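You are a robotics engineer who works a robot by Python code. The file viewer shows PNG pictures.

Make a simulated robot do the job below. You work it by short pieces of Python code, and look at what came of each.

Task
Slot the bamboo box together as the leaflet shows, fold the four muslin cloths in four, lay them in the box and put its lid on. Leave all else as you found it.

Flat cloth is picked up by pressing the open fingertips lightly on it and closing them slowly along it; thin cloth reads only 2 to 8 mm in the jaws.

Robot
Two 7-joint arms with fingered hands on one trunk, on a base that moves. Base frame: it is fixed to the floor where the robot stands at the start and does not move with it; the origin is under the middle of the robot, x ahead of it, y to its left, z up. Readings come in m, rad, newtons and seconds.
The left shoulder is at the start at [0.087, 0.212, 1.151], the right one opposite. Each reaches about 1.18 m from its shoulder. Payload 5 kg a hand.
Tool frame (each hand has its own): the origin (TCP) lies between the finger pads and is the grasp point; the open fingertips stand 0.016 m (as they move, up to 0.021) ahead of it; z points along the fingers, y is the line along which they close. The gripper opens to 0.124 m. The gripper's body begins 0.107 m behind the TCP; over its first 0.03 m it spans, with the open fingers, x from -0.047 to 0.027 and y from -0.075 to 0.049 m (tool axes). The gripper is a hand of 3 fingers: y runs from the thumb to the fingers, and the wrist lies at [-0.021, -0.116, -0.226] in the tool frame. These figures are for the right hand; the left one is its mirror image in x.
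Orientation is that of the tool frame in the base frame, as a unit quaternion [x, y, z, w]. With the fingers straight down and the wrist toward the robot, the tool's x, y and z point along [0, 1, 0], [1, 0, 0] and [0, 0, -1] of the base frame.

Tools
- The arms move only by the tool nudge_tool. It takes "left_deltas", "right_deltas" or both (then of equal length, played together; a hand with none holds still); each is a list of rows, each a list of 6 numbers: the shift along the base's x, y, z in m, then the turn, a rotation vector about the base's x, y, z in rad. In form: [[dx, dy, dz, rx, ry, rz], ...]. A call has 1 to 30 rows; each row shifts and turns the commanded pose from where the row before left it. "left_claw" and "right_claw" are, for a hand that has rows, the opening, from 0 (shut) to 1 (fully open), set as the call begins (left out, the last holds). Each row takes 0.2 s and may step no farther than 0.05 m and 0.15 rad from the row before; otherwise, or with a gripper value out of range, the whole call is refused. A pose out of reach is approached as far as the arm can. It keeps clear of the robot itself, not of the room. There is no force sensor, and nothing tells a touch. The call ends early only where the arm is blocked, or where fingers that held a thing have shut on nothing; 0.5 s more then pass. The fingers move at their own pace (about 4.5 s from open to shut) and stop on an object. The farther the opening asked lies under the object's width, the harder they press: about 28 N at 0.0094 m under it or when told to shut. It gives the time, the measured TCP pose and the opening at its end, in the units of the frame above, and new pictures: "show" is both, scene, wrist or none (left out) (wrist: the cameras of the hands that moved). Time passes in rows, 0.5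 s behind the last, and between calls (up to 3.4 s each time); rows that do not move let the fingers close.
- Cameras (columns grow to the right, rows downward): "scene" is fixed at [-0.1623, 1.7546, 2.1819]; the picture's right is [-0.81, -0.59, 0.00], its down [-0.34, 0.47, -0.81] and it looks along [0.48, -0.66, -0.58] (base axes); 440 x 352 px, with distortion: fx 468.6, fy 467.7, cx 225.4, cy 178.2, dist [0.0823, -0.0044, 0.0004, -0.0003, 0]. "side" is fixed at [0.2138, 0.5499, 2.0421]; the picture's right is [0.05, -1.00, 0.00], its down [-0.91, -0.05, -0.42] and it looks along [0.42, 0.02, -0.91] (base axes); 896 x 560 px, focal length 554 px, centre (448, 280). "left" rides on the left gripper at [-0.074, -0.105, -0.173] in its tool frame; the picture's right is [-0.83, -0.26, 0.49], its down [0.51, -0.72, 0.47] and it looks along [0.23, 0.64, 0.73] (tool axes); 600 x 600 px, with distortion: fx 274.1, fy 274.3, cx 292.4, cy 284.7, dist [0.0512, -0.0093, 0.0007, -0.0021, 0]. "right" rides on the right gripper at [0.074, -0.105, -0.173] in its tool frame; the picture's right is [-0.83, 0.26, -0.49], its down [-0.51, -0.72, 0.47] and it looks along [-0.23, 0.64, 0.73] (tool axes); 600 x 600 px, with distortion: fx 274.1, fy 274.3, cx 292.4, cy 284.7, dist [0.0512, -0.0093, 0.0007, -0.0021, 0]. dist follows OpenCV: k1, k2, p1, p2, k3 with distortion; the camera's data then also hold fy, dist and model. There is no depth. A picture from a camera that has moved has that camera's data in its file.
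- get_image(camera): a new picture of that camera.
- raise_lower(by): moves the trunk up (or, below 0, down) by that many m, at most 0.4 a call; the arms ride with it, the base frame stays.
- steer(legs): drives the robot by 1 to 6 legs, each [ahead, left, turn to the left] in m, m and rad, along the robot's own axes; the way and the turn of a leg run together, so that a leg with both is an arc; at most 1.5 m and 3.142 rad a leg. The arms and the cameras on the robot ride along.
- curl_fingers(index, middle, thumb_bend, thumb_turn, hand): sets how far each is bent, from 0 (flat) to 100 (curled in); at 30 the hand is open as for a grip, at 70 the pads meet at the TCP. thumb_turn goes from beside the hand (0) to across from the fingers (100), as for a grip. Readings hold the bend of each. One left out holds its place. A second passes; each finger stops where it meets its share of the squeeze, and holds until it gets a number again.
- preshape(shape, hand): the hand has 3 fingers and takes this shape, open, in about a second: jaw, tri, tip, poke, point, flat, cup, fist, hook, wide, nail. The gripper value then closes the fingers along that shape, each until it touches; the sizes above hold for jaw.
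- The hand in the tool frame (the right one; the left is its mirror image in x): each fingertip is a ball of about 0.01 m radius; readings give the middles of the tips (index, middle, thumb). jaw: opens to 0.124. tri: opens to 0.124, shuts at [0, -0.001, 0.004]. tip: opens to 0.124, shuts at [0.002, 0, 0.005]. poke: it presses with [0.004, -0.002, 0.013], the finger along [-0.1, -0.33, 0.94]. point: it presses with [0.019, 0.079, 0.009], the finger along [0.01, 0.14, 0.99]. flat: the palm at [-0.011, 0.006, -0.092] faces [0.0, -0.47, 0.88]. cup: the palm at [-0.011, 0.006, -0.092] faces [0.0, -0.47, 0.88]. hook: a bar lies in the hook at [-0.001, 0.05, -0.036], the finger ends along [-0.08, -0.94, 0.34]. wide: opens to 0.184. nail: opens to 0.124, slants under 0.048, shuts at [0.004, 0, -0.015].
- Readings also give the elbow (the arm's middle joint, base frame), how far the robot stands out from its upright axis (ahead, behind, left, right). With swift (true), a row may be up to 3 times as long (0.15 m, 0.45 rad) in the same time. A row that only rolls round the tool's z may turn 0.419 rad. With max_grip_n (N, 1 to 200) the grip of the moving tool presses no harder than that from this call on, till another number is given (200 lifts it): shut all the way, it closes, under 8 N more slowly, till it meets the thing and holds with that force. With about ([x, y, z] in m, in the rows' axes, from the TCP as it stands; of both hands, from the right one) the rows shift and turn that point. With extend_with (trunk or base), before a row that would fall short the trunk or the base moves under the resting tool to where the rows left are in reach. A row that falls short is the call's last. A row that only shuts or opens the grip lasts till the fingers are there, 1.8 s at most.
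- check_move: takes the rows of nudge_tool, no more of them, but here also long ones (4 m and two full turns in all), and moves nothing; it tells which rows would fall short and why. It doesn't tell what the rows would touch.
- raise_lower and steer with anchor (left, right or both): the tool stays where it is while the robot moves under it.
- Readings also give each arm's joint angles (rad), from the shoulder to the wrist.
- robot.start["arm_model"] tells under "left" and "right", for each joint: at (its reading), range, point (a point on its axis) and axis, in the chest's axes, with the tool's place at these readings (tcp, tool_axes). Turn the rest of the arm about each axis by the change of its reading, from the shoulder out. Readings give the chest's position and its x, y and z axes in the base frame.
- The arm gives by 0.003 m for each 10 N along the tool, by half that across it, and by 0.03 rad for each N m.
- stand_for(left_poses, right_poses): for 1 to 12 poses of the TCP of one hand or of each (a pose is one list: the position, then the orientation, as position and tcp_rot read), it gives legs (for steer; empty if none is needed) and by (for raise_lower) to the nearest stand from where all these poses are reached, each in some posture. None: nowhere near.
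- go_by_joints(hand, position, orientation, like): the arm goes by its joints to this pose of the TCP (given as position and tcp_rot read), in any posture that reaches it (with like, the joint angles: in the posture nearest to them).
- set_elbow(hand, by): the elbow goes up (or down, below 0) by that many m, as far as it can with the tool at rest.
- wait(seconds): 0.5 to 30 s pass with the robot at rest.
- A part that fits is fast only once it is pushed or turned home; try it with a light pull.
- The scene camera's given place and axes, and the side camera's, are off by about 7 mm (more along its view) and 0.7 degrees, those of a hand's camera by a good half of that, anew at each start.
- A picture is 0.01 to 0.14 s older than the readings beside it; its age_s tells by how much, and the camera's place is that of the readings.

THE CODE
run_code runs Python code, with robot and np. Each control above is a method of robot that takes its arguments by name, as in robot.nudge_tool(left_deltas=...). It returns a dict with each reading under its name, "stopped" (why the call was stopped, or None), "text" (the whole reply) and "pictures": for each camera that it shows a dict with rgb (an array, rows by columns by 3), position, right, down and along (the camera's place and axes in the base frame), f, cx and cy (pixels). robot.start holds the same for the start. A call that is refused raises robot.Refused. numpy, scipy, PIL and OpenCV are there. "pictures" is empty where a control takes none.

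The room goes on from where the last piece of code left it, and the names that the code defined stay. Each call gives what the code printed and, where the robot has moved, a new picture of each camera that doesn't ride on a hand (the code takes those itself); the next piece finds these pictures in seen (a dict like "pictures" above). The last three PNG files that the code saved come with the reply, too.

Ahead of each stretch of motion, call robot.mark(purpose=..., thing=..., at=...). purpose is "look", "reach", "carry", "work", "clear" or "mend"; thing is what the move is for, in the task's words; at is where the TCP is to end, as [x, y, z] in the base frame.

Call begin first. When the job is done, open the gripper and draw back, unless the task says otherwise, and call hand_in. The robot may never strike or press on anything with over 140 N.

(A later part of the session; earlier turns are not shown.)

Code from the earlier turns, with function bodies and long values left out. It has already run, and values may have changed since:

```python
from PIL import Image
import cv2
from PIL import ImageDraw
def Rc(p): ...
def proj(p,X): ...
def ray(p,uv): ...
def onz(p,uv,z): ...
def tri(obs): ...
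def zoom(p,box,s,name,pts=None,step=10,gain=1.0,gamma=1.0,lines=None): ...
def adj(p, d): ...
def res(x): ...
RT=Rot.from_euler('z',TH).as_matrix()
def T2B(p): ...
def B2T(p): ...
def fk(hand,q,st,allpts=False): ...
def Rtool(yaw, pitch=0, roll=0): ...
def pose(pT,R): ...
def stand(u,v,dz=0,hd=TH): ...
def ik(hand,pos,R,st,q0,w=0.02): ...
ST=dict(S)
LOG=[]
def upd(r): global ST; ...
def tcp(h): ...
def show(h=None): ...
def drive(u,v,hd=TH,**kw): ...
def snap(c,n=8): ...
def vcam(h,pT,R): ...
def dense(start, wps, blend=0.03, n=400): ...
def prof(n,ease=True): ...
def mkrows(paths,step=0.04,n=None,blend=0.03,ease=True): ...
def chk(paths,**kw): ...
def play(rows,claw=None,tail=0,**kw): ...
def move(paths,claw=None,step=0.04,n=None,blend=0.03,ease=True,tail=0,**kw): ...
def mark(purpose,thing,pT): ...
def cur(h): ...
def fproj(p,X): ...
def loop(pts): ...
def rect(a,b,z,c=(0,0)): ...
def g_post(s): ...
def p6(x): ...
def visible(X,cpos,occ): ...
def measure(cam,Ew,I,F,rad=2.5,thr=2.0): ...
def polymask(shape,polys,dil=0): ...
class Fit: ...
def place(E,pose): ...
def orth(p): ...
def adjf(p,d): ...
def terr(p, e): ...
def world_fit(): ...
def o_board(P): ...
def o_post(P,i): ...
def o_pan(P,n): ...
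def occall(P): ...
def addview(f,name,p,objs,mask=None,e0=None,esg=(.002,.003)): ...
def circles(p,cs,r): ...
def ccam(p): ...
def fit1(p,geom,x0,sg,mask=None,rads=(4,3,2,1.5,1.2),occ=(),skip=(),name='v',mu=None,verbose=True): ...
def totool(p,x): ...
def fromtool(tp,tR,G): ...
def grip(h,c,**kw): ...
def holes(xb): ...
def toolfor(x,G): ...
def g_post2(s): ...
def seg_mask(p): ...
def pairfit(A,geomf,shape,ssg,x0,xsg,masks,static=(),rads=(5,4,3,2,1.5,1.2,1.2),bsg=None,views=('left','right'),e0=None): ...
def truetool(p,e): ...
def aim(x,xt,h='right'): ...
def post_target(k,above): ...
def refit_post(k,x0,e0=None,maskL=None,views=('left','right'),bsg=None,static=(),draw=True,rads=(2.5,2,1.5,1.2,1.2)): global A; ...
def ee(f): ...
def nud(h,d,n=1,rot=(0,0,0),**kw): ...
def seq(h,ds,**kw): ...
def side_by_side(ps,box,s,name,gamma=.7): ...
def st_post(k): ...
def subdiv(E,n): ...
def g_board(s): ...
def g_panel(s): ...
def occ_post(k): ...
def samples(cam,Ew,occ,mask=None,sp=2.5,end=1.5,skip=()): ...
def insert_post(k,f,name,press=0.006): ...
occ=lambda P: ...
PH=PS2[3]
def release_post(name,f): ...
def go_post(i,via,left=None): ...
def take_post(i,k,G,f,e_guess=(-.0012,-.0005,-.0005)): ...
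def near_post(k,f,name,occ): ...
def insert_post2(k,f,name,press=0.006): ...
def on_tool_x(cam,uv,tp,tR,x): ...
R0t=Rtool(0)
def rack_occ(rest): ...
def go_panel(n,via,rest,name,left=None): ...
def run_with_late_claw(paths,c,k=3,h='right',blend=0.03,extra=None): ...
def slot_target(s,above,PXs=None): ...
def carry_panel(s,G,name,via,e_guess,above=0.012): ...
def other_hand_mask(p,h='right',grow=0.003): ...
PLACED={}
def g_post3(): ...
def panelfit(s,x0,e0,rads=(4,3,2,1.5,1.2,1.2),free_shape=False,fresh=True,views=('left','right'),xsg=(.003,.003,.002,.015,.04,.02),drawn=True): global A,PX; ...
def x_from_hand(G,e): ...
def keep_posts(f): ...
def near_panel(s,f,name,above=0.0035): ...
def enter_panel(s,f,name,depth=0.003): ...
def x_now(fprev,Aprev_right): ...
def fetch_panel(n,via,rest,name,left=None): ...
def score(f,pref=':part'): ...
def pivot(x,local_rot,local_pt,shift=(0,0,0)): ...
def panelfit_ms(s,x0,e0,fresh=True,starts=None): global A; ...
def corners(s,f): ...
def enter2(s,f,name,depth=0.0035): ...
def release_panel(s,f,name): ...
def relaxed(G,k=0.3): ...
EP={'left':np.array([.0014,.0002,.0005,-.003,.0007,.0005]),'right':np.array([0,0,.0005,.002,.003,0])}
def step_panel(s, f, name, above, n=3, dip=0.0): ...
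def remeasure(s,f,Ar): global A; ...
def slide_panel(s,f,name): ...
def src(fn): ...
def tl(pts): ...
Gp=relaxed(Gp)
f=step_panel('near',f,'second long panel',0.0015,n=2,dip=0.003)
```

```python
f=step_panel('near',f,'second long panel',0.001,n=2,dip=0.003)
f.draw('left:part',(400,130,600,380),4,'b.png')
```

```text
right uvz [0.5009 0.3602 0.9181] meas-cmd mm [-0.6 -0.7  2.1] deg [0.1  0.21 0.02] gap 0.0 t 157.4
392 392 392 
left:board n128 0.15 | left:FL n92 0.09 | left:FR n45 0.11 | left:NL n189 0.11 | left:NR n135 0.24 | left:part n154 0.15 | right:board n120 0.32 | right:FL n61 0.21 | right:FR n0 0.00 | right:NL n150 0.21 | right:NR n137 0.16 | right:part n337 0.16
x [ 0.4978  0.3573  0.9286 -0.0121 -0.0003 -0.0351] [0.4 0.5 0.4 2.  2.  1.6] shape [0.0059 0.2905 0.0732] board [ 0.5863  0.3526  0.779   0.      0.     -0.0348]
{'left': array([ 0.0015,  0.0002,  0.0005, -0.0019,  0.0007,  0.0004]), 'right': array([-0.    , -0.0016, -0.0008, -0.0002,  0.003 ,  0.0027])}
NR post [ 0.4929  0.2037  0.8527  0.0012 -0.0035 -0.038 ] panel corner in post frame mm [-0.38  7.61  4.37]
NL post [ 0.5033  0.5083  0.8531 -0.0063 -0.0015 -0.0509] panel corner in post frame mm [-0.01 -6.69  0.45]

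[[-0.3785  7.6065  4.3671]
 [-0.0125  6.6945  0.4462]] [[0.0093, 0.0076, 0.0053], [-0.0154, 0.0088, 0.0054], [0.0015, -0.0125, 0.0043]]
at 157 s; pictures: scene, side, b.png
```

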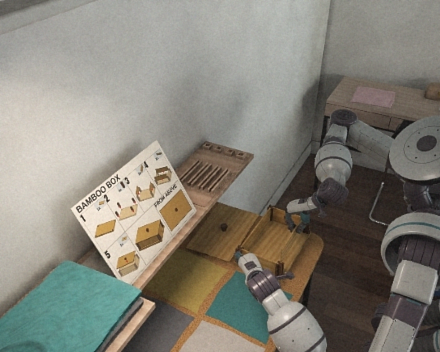

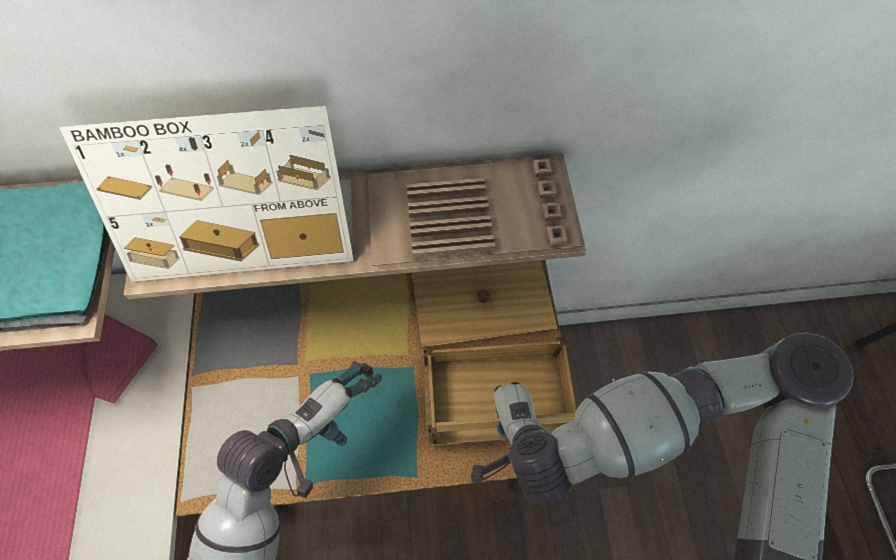

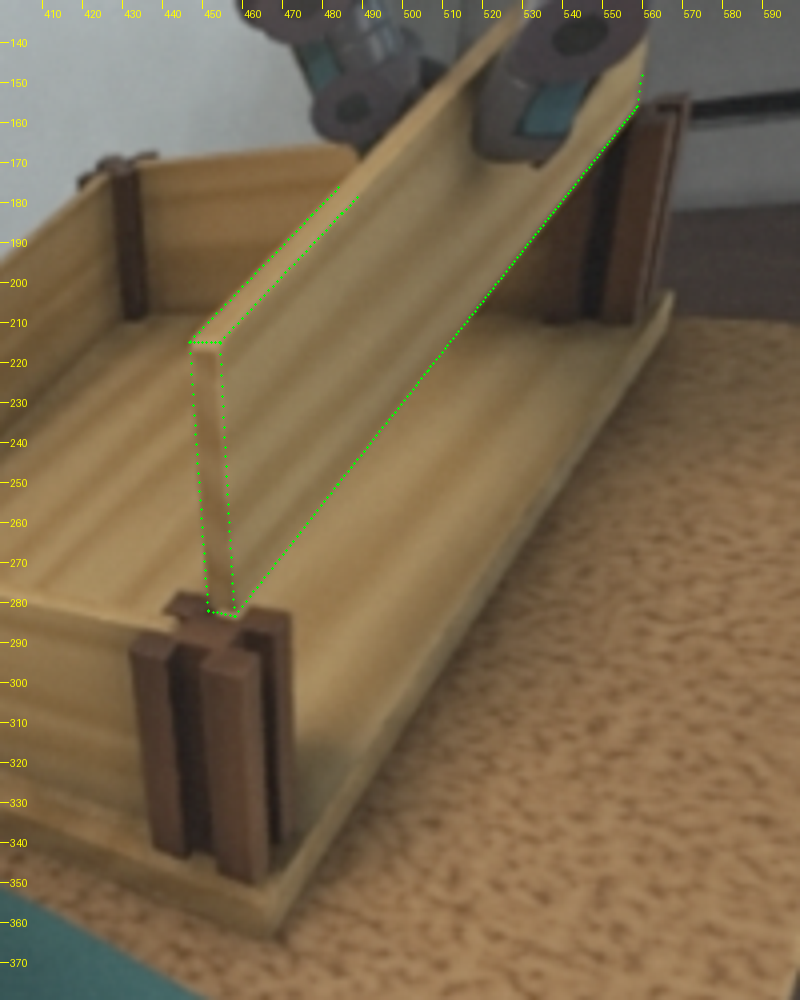

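```python
f=enter2('near',f,'second long panel')
print(ST['right_fingertips'])
f.draw('left:part',(400,130,600,380),4,'b.png')
```

```text
right uvz [0.501  0.3593 0.9096] meas-cmd mm [-0.7 -1.1  1.5] deg [ 0.27  0.2  -0.06] gap 0.0 t 158.5
385 385 385 385 
left:board n128 0.16 | left:FL n91 0.10 | left:FR n47 0.16 | left:NL n188 0.13 | left:NR n135 0.24 | left:part n141 0.15 | right:board n124 0.33 | right:FL n67 0.18 | right:FR n0 0.00 | right:NL n159 0.21 | right:NR n134 0.15 | right:part n361 0.18
x [ 0.4979  0.3565  0.9203  0.0022 -0.002  -0.0332] [0.4 0.5 0.4 2.  2.1 1.6] shape [0.0059 0.2905 0.0732] board [ 0.5863  0.3526  0.779   0.      0.     -0.0342]
{'left': array([ 0.0015,  0.0002,  0.0005, -0.0022,  0.0007,  0.0002]), 'right': array([-0.0001, -0.0015, -0.0005, -0.0008,  0.0022,  0.0023])}
NR post [ 0.4928  0.2036  0.8528  0.0021 -0.003  -0.0409] panel corner in post frame mm [ 0.11  7.91 -6.02]
NL post [ 0.5033  0.5086  0.8531 -0.0048 -0.0019 -0.0491] panel corner in post frame mm [-0.04 -6.79 -5.72]

[[ 0.1066  7.9058 -6.0189]
 [-0.0404  6.79   -5.7161]]
[[0.0093, 0.0076, 0.0053], [-0.0152, 0.0094, 0.0064], [0.0015, -0.0125, 0.0043]]
at 159 s; pictures: scene, side, b.png
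```

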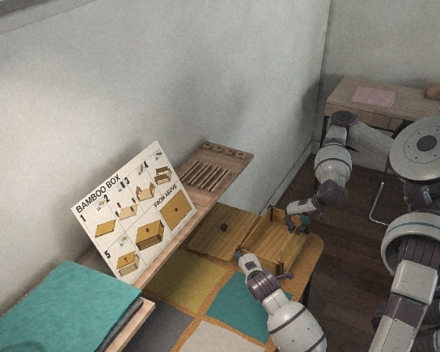

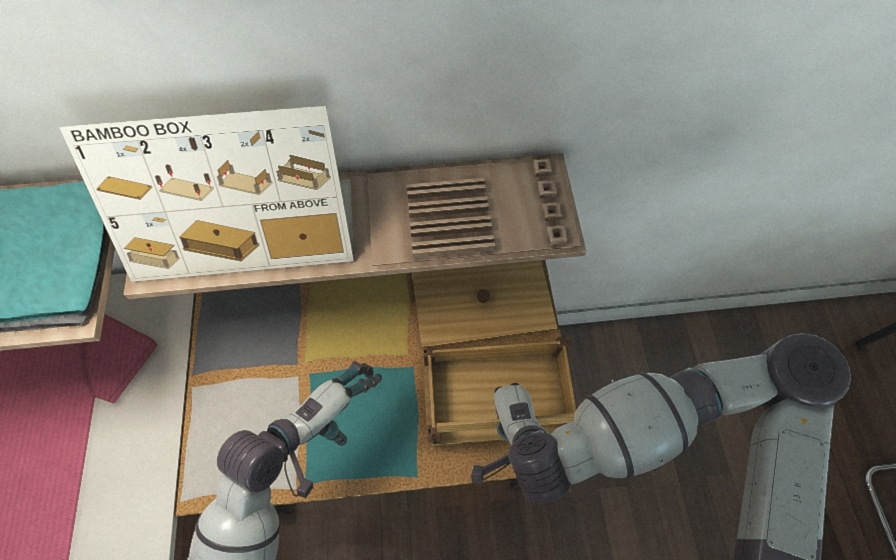

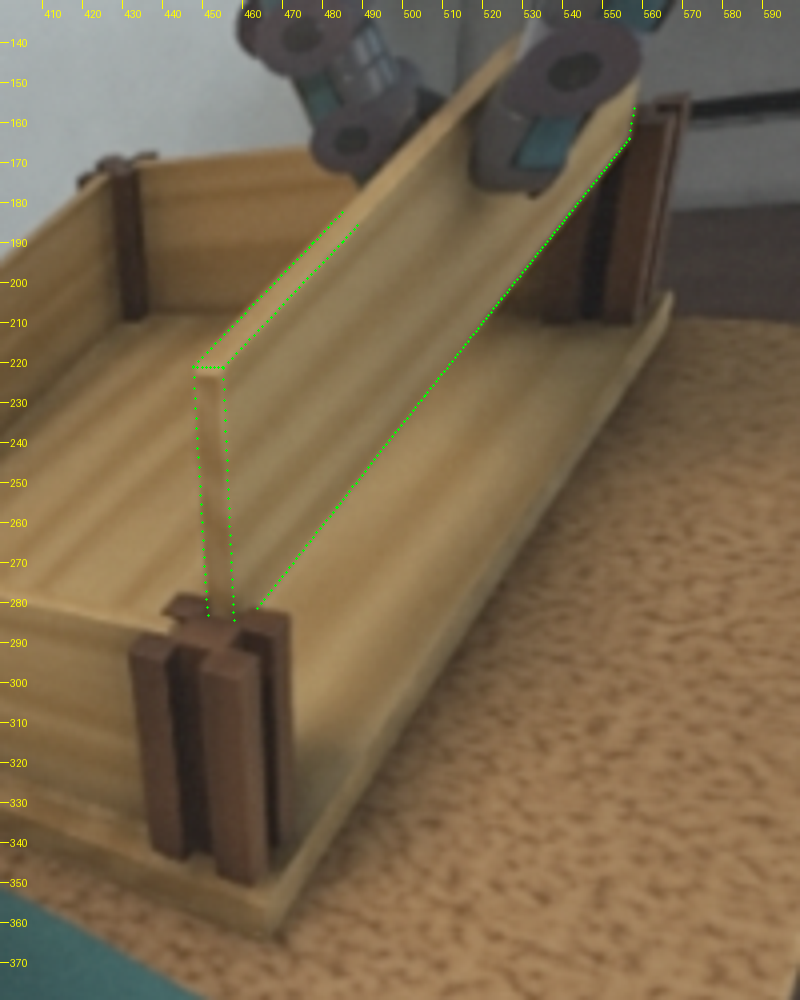

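```python
f=slide_panel('near',f,'second long panel')
f.draw('right:part',(50,150,520,500),2,'a.png'); f.draw('left:part',(400,130,600,380),4,'b.png')
```

```text
right uvz [0.5014 0.3592 0.8431] meas-cmd mm [-0.4 -0.9  1.1] deg [ 0.39  0.08 -0.04] gap 0.0 t 160.5
right uvz [0.5016 0.3595 0.841 ] meas-cmd mm [-0.1 -0.5  5. ] deg [ 0.3   0.01 -0.04] gap 0.0 t 161.2
score 342 x [ 0.4982  0.3573  0.8526  0.006  -0.0011 -0.0306] 
 [[  0.89   8.92 -74.3 ]
 [ -0.57   5.44 -73.03]] [[0.0086, 0.0081, 0.0047], [-0.0165, 0.0088, 0.0053], [0.0, -0.0128, 0.0026]]
{'FL': array([ 0.6782,  0.5022,  0.8541, -0.002 , -0.0081, -0.0854]), 'FR': array([ 0.6683,  0.1971,  0.853 ,  0.0017, -0.0024, -0.0475]), 'NL': array([ 0.5033,  0.5085,  0.8532, -0.002 , -0.0031, -0.0468]), 'NR': array([ 0.4925,  0.2036,  0.8528,  0.0014, -0.0018, -0.0299])}
at 161 s; pictures: scene, side, a.png, b.png
```

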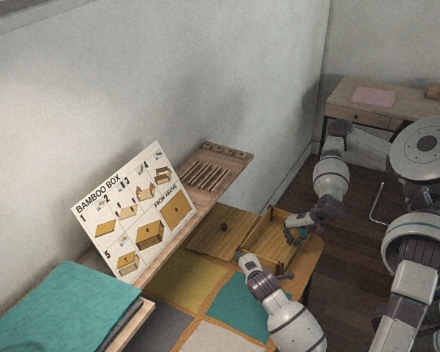

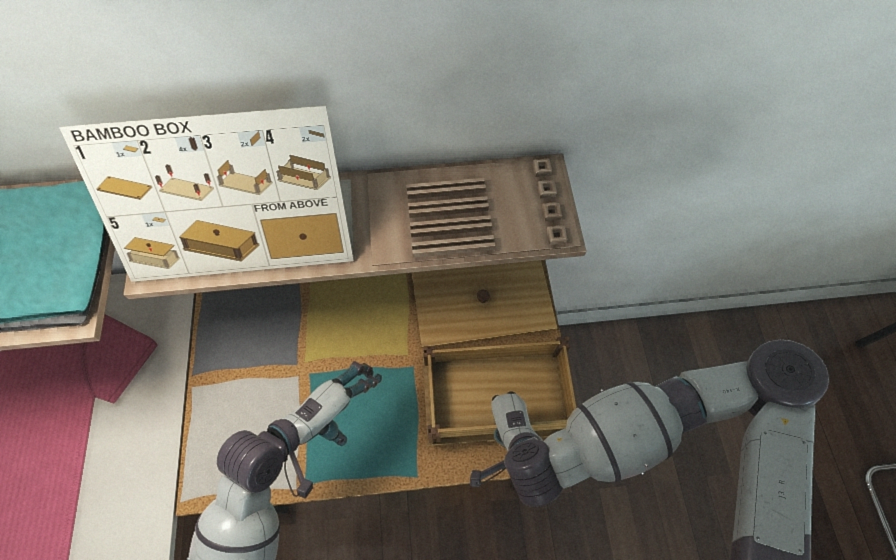

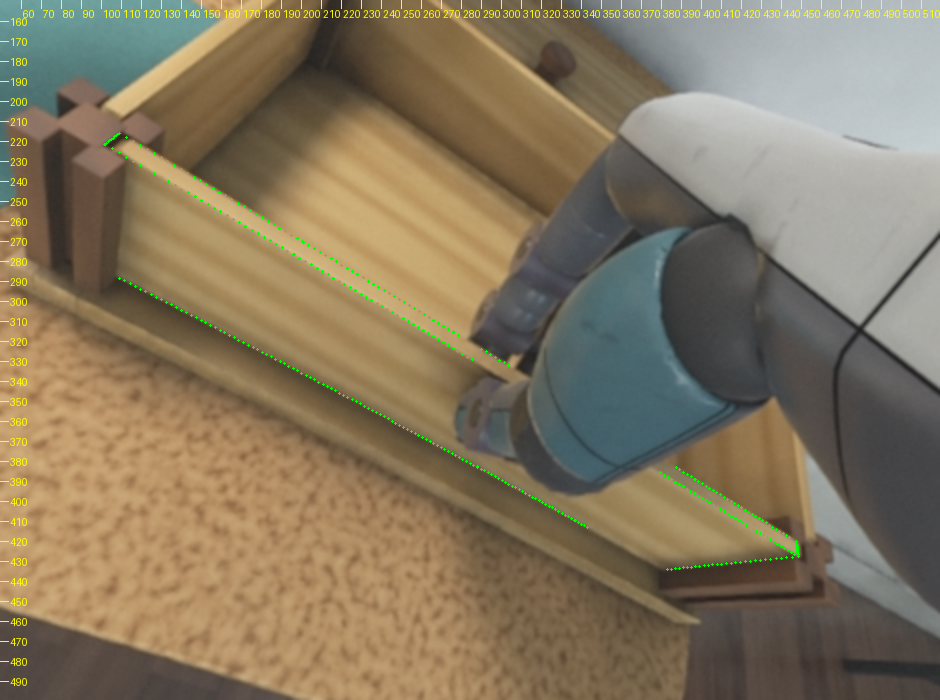

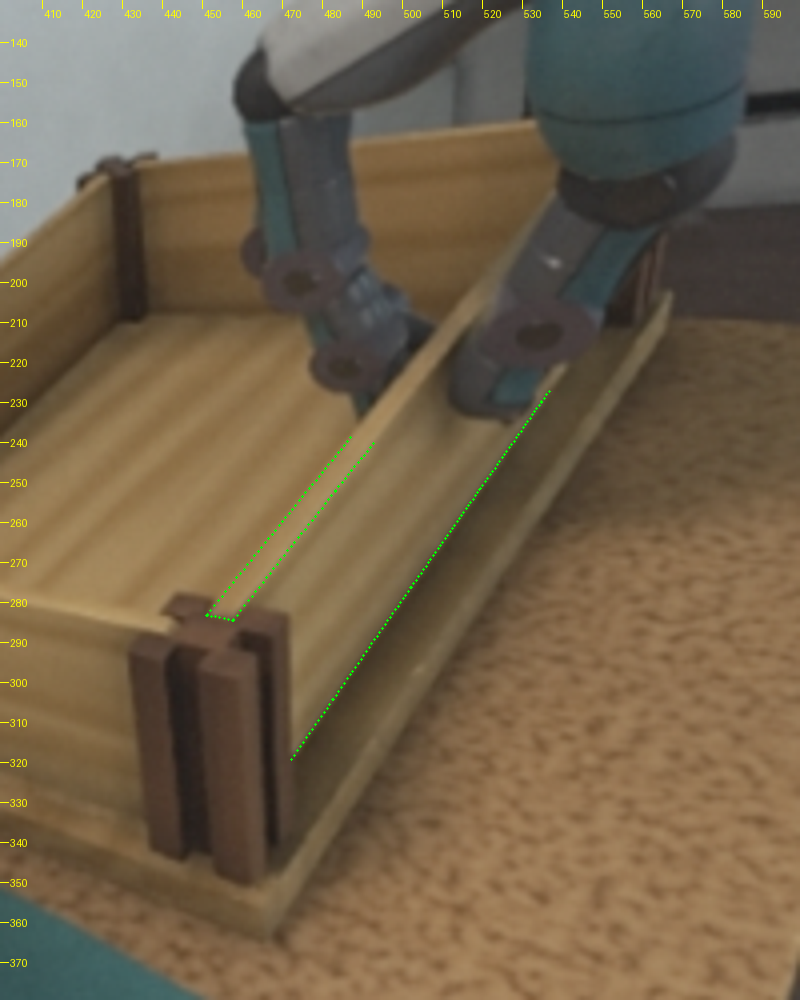

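```python
release_panel('near',f,'second long panel'); PLACED['near']=slot_target('near',-PH)
pl=snap('left',16); ps=snap('side',16)
def ortho(p,box,res=1000,z=0.767):
    u0,u1,v0,v1=box; us=np.arange(u1,u0,-1/res); vs=np.arange(v1,v0,-1/res)
    U,V=np.meshgrid(us,vs,indexing='ij'); X=np.stack([U,V,np.full_like(U,z)],-1).reshape(-1,3)@RT.T
    c=ccam(p); uv=proj(c,X).reshape(U.shape+(2,)).astype(np.float32)
    behind=((X-c['position'])@c['along']).reshape(U.shape)<0.02; uv[behind]=-10
    return cv2.remap(p['rgb'].astype(np.float32),uv[...,0],uv[...,1],cv2.INTER_CUBIC).clip(0,255)
def orthoim(p,box,name=None,res=1500,z=0.767,gamma=.8,pts=None,lines=None,tick=0.02):
    a=(ortho(p,box,res,z)/255)**gamma; im=Image.fromarray((a*255).astype(np.uint8)); d=ImageDraw.Draw(im); u0,u1,v0,v1=box
    T=lambda u,v:((v1-v)*res,(u1-u)*res)
    for u in np.arange(np.ceil(u0/tick)*tick,u1,tick): Y=T(u,0)[1]; d.line([0,Y,8,Y],fill=(255,255,0)); d.text((10,Y-5),'%.2f'%u,fill=(255,255,0))
    for v in np.arange(np.ceil(v0/tick)*tick,v1,tick): X=T(0,v)[0]; d.line([X,0,X,8],fill=(255,255,0)); d.text((X-10,10),'%.2f'%v,fill=(255,255,0))
    for q in (pts if pts is not None else []): X,Y=T(q[0],q[1]); d.line([X-5,Y,X+5,Y],fill=(255,0,0)); d.line([X,Y-5,X,Y+5],fill=(255,0,0))
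    for L in (lines or []): d.line([T(q[0],q[1]) for q in L],fill=(0,255,0))
    if name: im.save(name)
    return im
print(T2B((1,0,0)),RT@np.array([1,0,0]))
orthoim(pl,(0.40,0.74,0.50,0.90),'a.png',res=2500)
first=[p for p in LOG if p['cam']=='side']; print([p['t'] for p in first])
orthoim(first[0],(0.38,1.0,0.48,1.12),'b.png',res=1600)
zoom(pl,(150,300,560,600),3,'c.png',gamma=.8,step=20)
```

```text
right uvz [0.5016 0.3595 0.8414] meas-cmd mm [-0.1 -0.5  1.4] deg [ 0.39  0.08 -0.04] gap 0.0 t 161.8
right uvz [0.5016 0.3594 0.8413] meas-cmd mm [-0.1 -0.6  1.3] deg [ 0.23  0.09 -0.04] gap 0.0198 t 163.2
[0.9871 0.1599 0.    ] [0.9871 0.1599 0.    ]
[4.0, 7.7, 15.9, 90.7, 141.8, 143.8, 163.2]
at 163 s; pictures: scene, side, a.png, b.png, c.png
```

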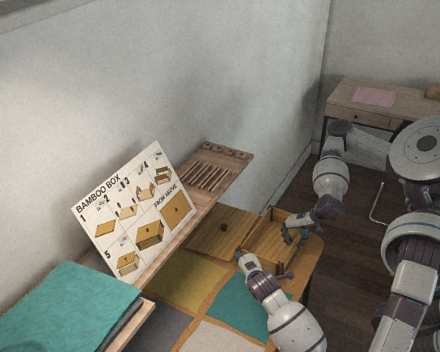

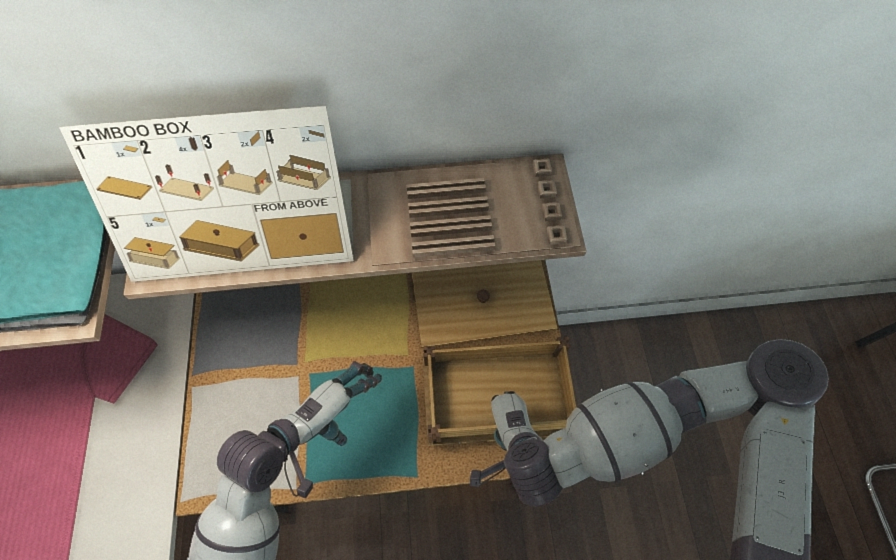

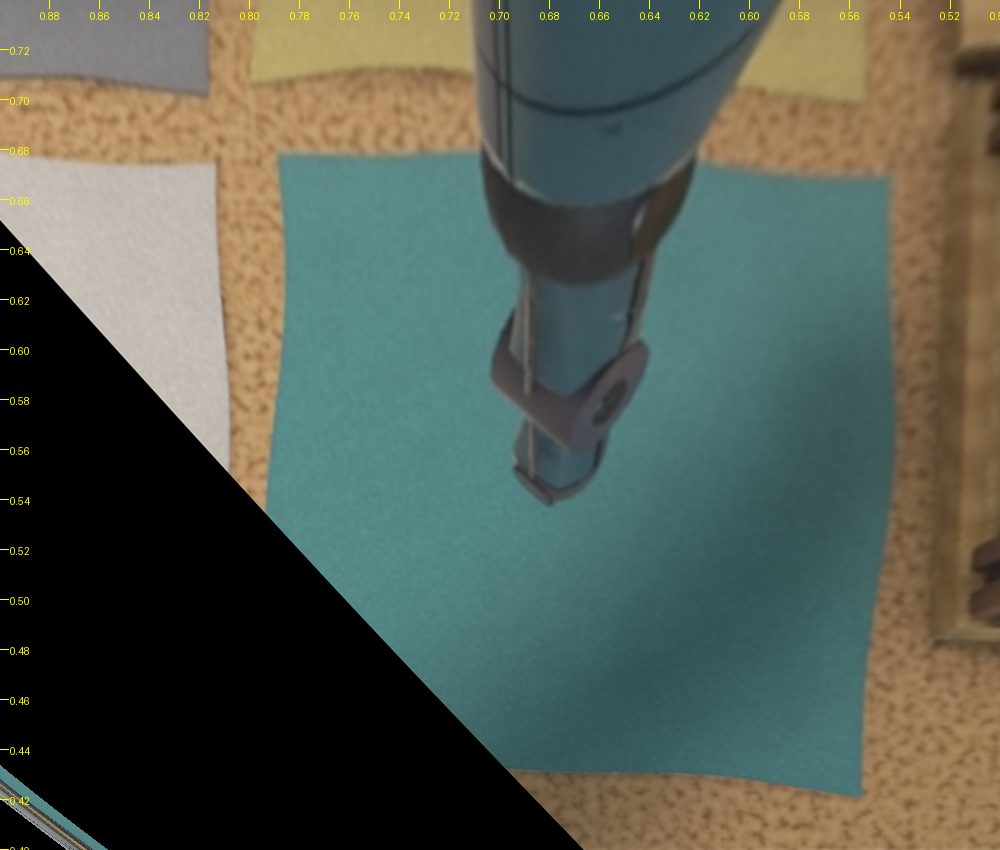

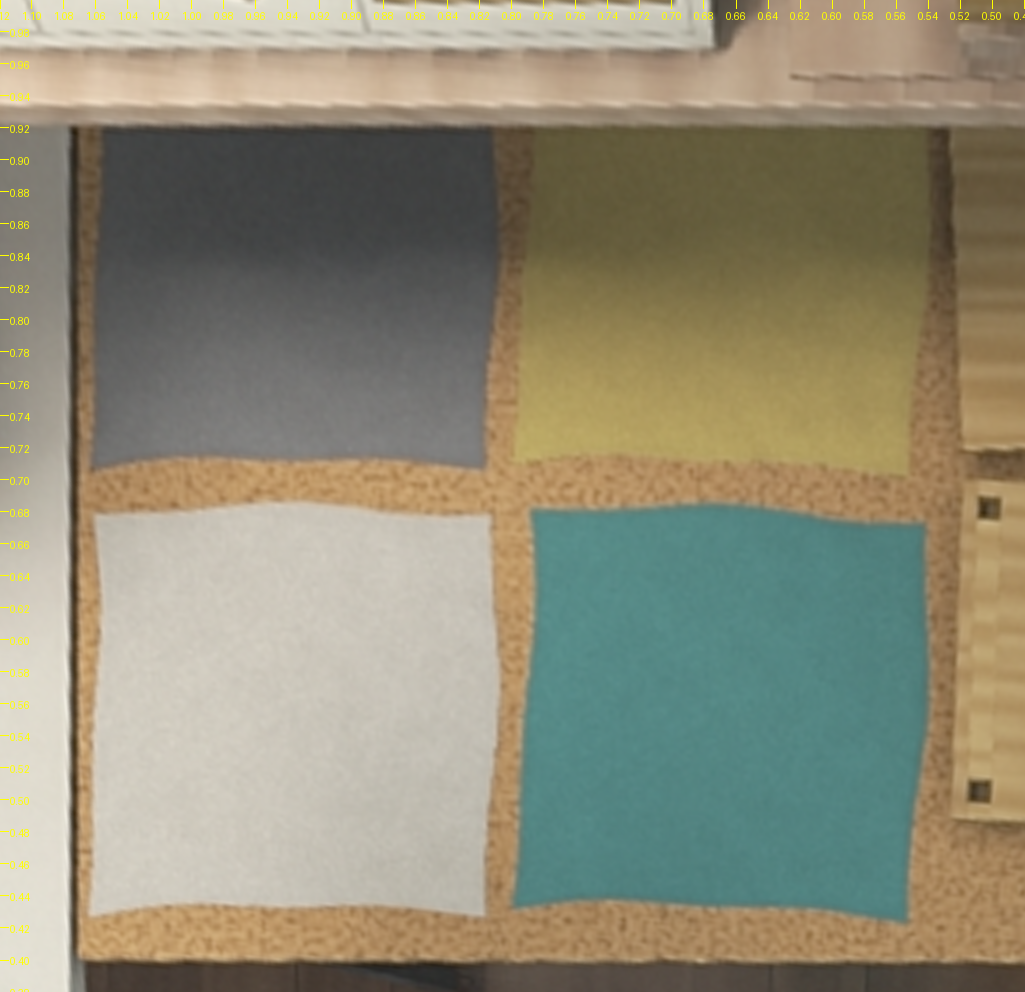

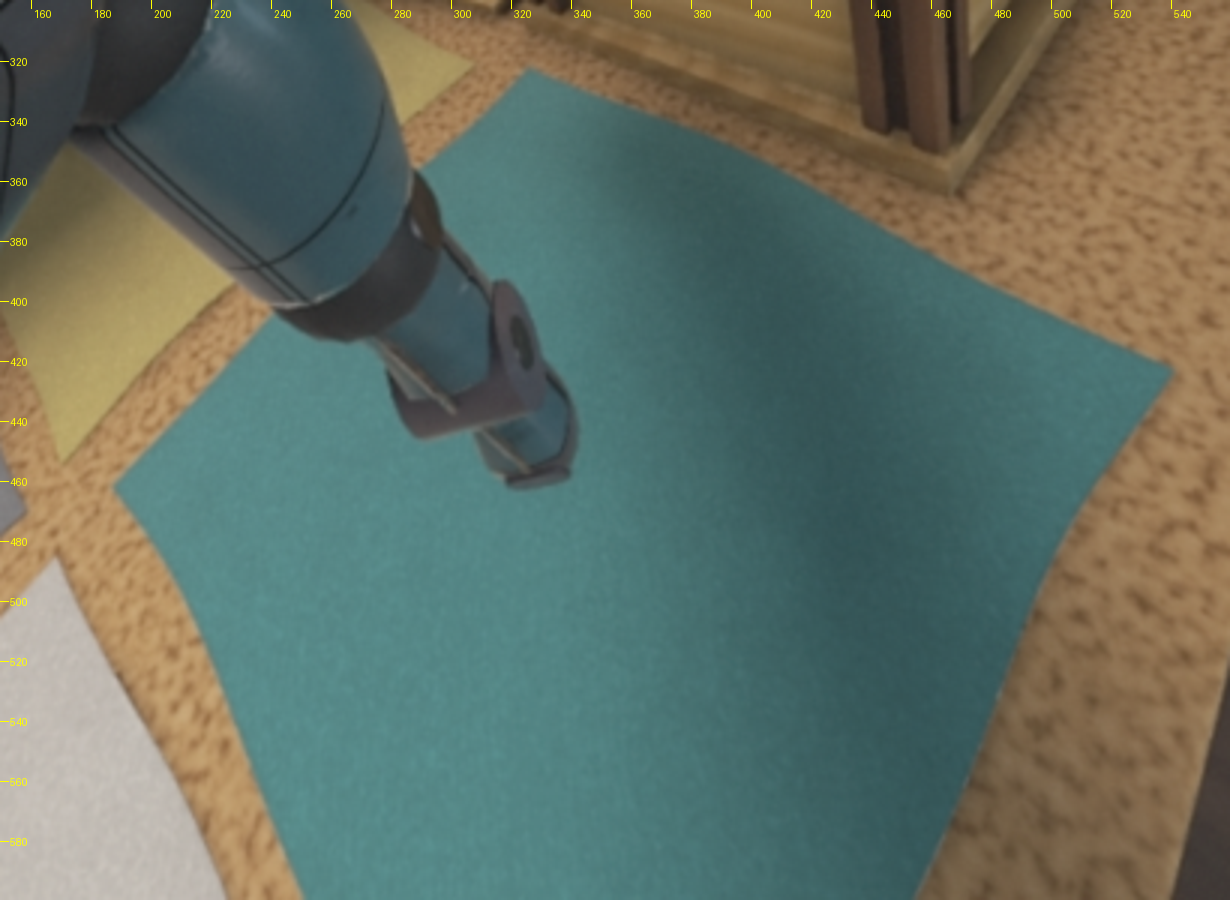

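```python
print(ST['stands out'],ST['left_elbow'],ST['right_elbow'],ST['trunk travel left (down, up)'])
print([(p['cam'],p['t']) for p in LOG[:14]])
o=Image.new('RGB',(1200,600))
for i,c in enumerate(['left','right']):
    o.paste(Image.fromarray(robot.start['pictures'][c]['rgb'].astype(np.uint8)),(600*i,0)) if c in robot.start['pictures'] else None
o.save('a.png')
sc=snap('scene',16)
def circ(c,r,ax):
    ax=ax/np.linalg.norm(ax); a=np.cross(ax,[0.3,0.2,1]); a/=np.linalg.norm(a); b=np.cross(ax,a); t=np.linspace(0,2*np.pi,40)
    return c+r*(np.outer(np.cos(t),a)+np.outer(np.sin(t),b))
def wl(p,rs=(0.06,0.08)):
    out=[]
    for h in('left','right'):
        tp,tR=tcp(h); w=tp+tR@np.array([-0.021*(1 if h=='right' else -1),-0.116,-0.226])
        for r in rs: out.append(proj(p,circ(w,r,w-p['position'])))
    return out
c=ccam(sc); zoom(c,(200,120,440,352),4,'b.png',gamma=.7,lines=wl(c),step=20)
c=ccam(ps); zoom(c,(180,350,720,560),2,'c.png',gamma=.7,lines=wl(c),step=20)
```

```text
[0.68, 0.29, 0.67, 0.51] [-0.0711, 0.9309, 0.8489] [0.4789, -0.004, 1.1301] [-0.344, 0.22]
[('scene', 4.0), ('side', 4.0), ('left', 4.0), ('right', 4.0), ('scene', 7.7), ('side', 7.7), ('left', 7.7), ('right', 7.7), ('right', 9.0), ('right', 10.7), ('left', 15.9), ('right', 15.9), ('side', 15.9), ('left', 16.8)]
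at 163 s; pictures: a.png, b.png, c.png
```

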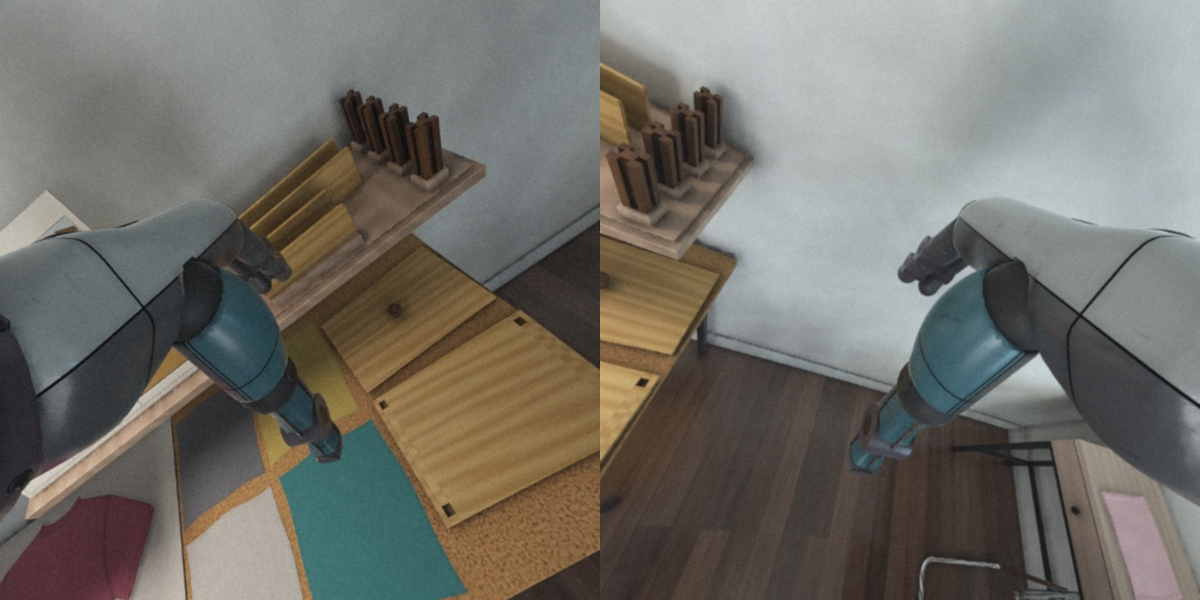

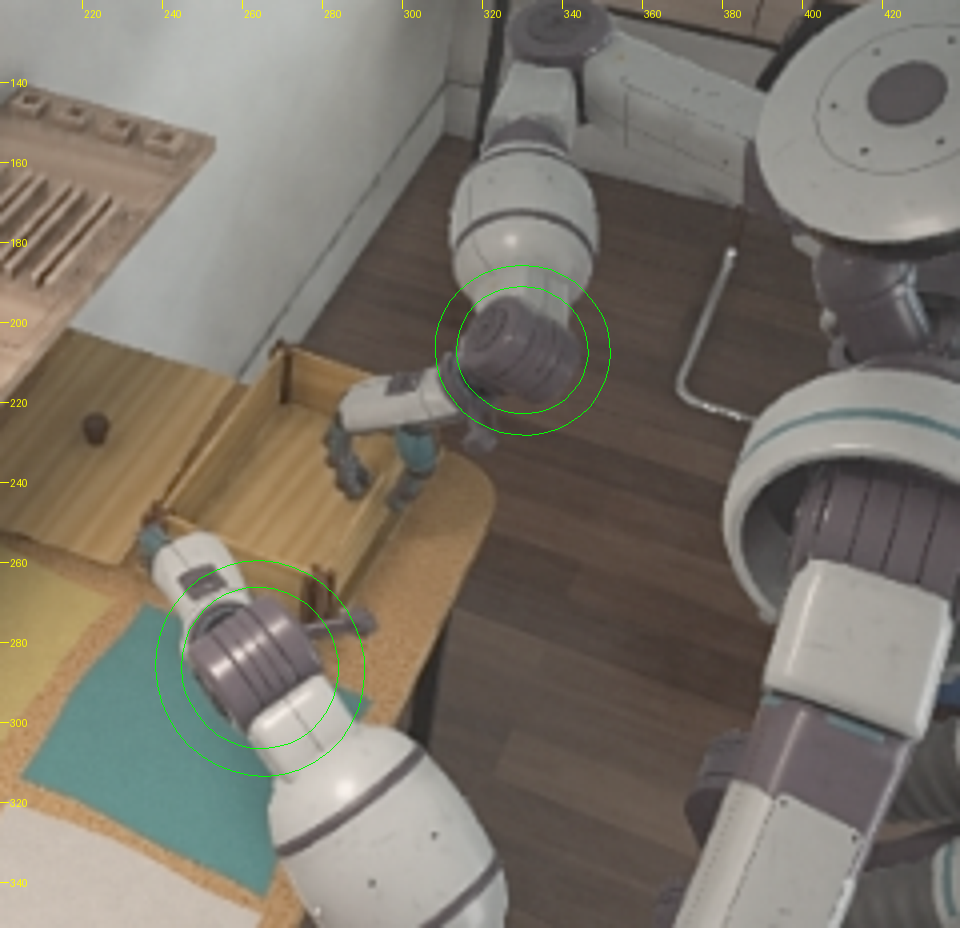

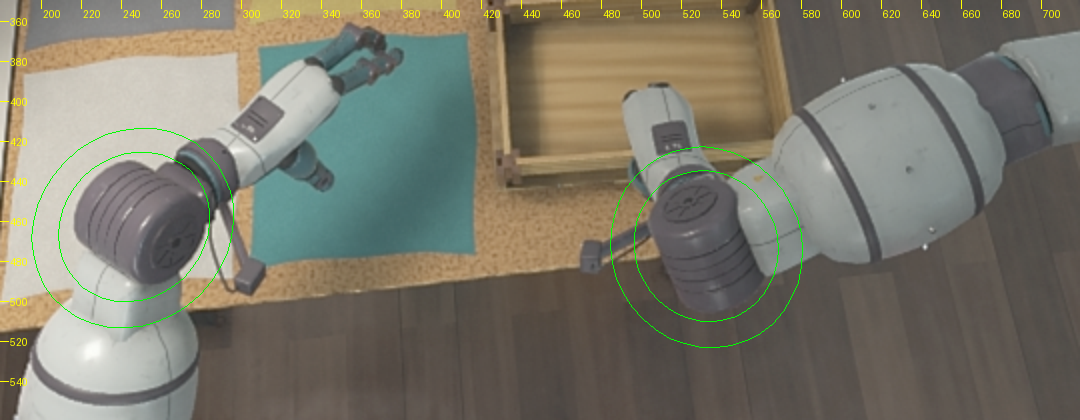

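```python
zc=0.78
YR,YL=12,-12
poses={'right':[],'left':[]}
for (uc,v0,v1,ul) in [(0.553,0.567,0.768,0.45),(0.556,0.835,1.037,0.45),(0.835,0.565,0.765,0.59),(0.835,0.835,1.035,0.59)]:
    for h,v,y in(('right',v0,YR),('left',v1,YL)):
        poses[h]+= [((uc,v,zc),Rtool(y)),((ul+0.13,v,zc+0.13),Rtool(y,10)),((ul,v,zc+.005),Rtool(y,25))]
poses['right']+=[((0.49,0.67,zc),Rtool(90)),((0.49,0.94,zc),Rtool(90)),((0.64,0.94,zc),Rtool(90)),((0.586,0.24,0.8),Rtool(90)),((0.586,0.40,0.98),Rtool(90)),((0.829,0.353,0.79),Rtool(0))]
for su,sv,dz in [(-0.14,0.78,0),(-0.18,0.78,0),(-0.22,0.78,0),(-0.14,0.78,0.08),(-0.10,0.78,0.12)]:
    st=stand(su,sv,dz); print(su,sv,dz)
    for h in poses:
        q=np.array(ST[h+'_joint angles']); out=[]
        for p,R in poses[h]:
            q2,ep,er,mg=ik(h,T2B(p),R,st,q); out.append('%.0f/%.2f'%(ep*1e3+er*100,mg))
        print('  ',h,' '.join(out))
```

```text
-0.14 0.78 0
   right 0/0.41 0/0.33 0/0.05 0/0.53 0/0.45 0/0.19 0/1.02 0/0.72 0/0.35 0/0.64 0/0.73 0/0.47 0/0.58 0/0.74 0/0.66 0/0.48 0/0.47 0/1.05
   left 0/0.48 0/0.41 0/0.14 0/0.43 0/0.35 0/0.07 0/0.66 0/0.66 0/0.43 0/0.89 0/0.73 0/0.36
-0.18 0.78 0
   right 0/0.51 0/0.44 0/0.13 0/0.63 0/0.55 0/0.26 0/0.93 0/0.84 0/0.45 0/0.55 0/0.78 0/0.56 0/0.69 0/0.78 0/0.60 0/0.44 0/0.45 0/0.92
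   left 0/0.58 0/0.51 0/0.22 0/0.54 0/0.45 0/0.15 0/0.59 0/0.70 0/0.52 0/0.88 0/0.83 0/0.46
-0.22 0.78 0
   right 0/0.62 0/0.54 0/0.22 0/0.73 0/0.66 0/0.34 0/0.78 0/0.97 0/0.55 0/0.43 0/0.76 0/0.66 0/0.81 0/0.74 0/0.53 0/0.39 0/0.42 0/0.67
   left 0/0.65 0/0.61 0/0.30 0/0.64 0/0.56 0/0.23 0/0.49 0/0.75 0/0.62 0/0.76 0/0.85 0/0.56
-0.14 0.78 0.08
   right 0/0.48 0/0.37 0/0.17 0/0.61 0/0.48 0/0.30 0/0.98 0/0.74 0/0.45 0/0.60 0/0.79 0/0.57 0/0.65 0/0.80 0/0.65 0/0.53 0/0.55 0/1.03
   left 0/0.56 0/0.44 0/0.25 0/0.51 0/0.38 0/0.19 0/0.62 0/0.71 0/0.53 0/0.90 0/0.76 0/0.46
-0.1 0.78 0.12
   right 0/0.44 0/0.30 0/0.17 0/0.56 0/0.42 0/0.30 0/1.04 0/0.66 0/0.43 0/0.65 0/0.77 0/0.54 0/0.59 0/0.75 0/0.67 0/0.58 0/0.62 0/1.14
   left 0/0.51 0/0.37 0/0.26 0/0.46 0/0.31 0/0.19 0/0.66 0/0.69 0/0.50 0/0.94 0/0.67 0/0.44
at 163 s; pictures: none, as the robot has not moved
```

```python
p0,R0=cur('right')
mark('clear','box',p0+[0.02,0,.10])
move({'right':[(p0+[0,0,.04],R0),(p0+[0.02,-0.01,.10],Rtool(12))]},claw={'right':0.04/0.124},max_grip_n=200)
mark('reach','muslin cloths',(0.38,0.78,0.94))
r=drive(-0.18,0.78)
CMD={h:tcp(h) for h in ['left','right']}
show(); print(r['stopped'], B2T(np.r_[ST['robot x, y, heading'][:2],0]))
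```

```text
right uvz [0.5216 0.3497 0.9423] meas-cmd mm [-0.1 -0.3  2.3] deg [ 0.08 -0.08  0.15] gap 0.0385 t 164.4
leg [-0.136  0.429 -0.   ]
left uvz [0.4225 1.0907 0.9057] gap 0.1237 q [ 0.57  0.87  0.27  2.19  1.46 -1.21 -0.14] bend [30.0, 30.0, 30.0, 97.0]
right uvz [0.3864 0.7764 0.9419] gap 0.0385 q [ 2.25  0.68 -1.64  2.4   0.98 -1.48  1.55] bend [57.0, 57.0, 58.0, 100.0]
t 169.1 stopped None base [-0.2996, 0.7419, 0.154] chest [-0.2296, 0.7509, 1.1628]
None [-0.1771  0.7803  0.    ]
at 169 s; pictures: scene, side
```

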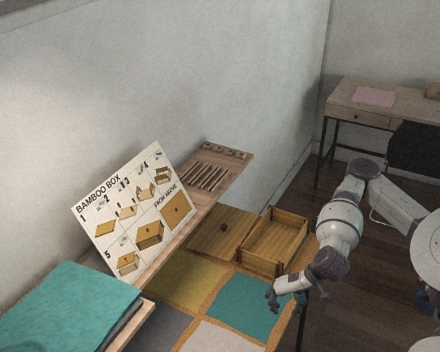

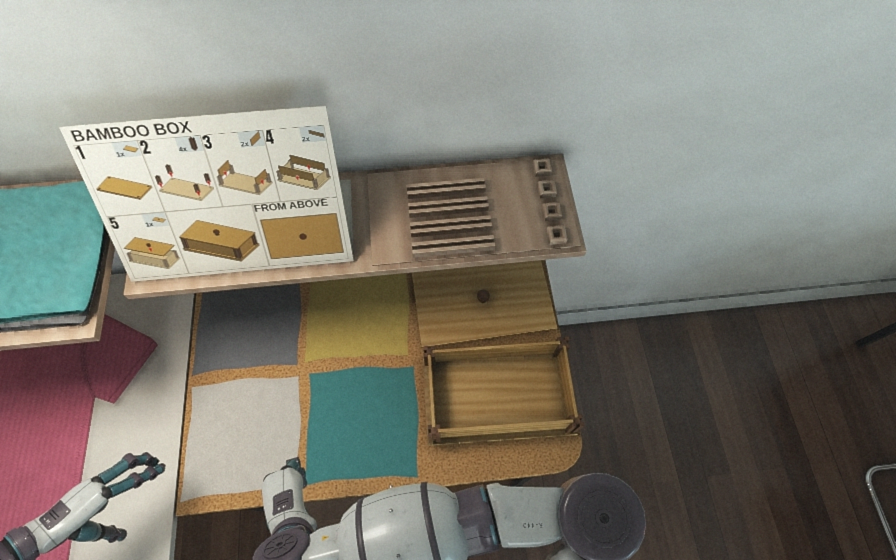

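```python
A={c:snap(c,12) for c in('left','right','side','scene')}
side_by_side([A['left'],A['right']],(0,0,600,600),1,'a.png')
ims=[orthoim(A[c],(0.38,1.0,0.48,1.12),res=1000,tick=.04) for c in('left','right','side','scene')]
w,h=ims[0].size; o=Image.new('RGB',(2*w,2*h))
for i,m in enumerate(ims): o.paste(m,((i%2)*w,(i//2)*h))
o.save('b.png')
zoom(A['side'],(410,250,600,460),5,'c.png',gamma=.8)
```

```text
at 169 s; pictures: a.png, b.png, c.png
```

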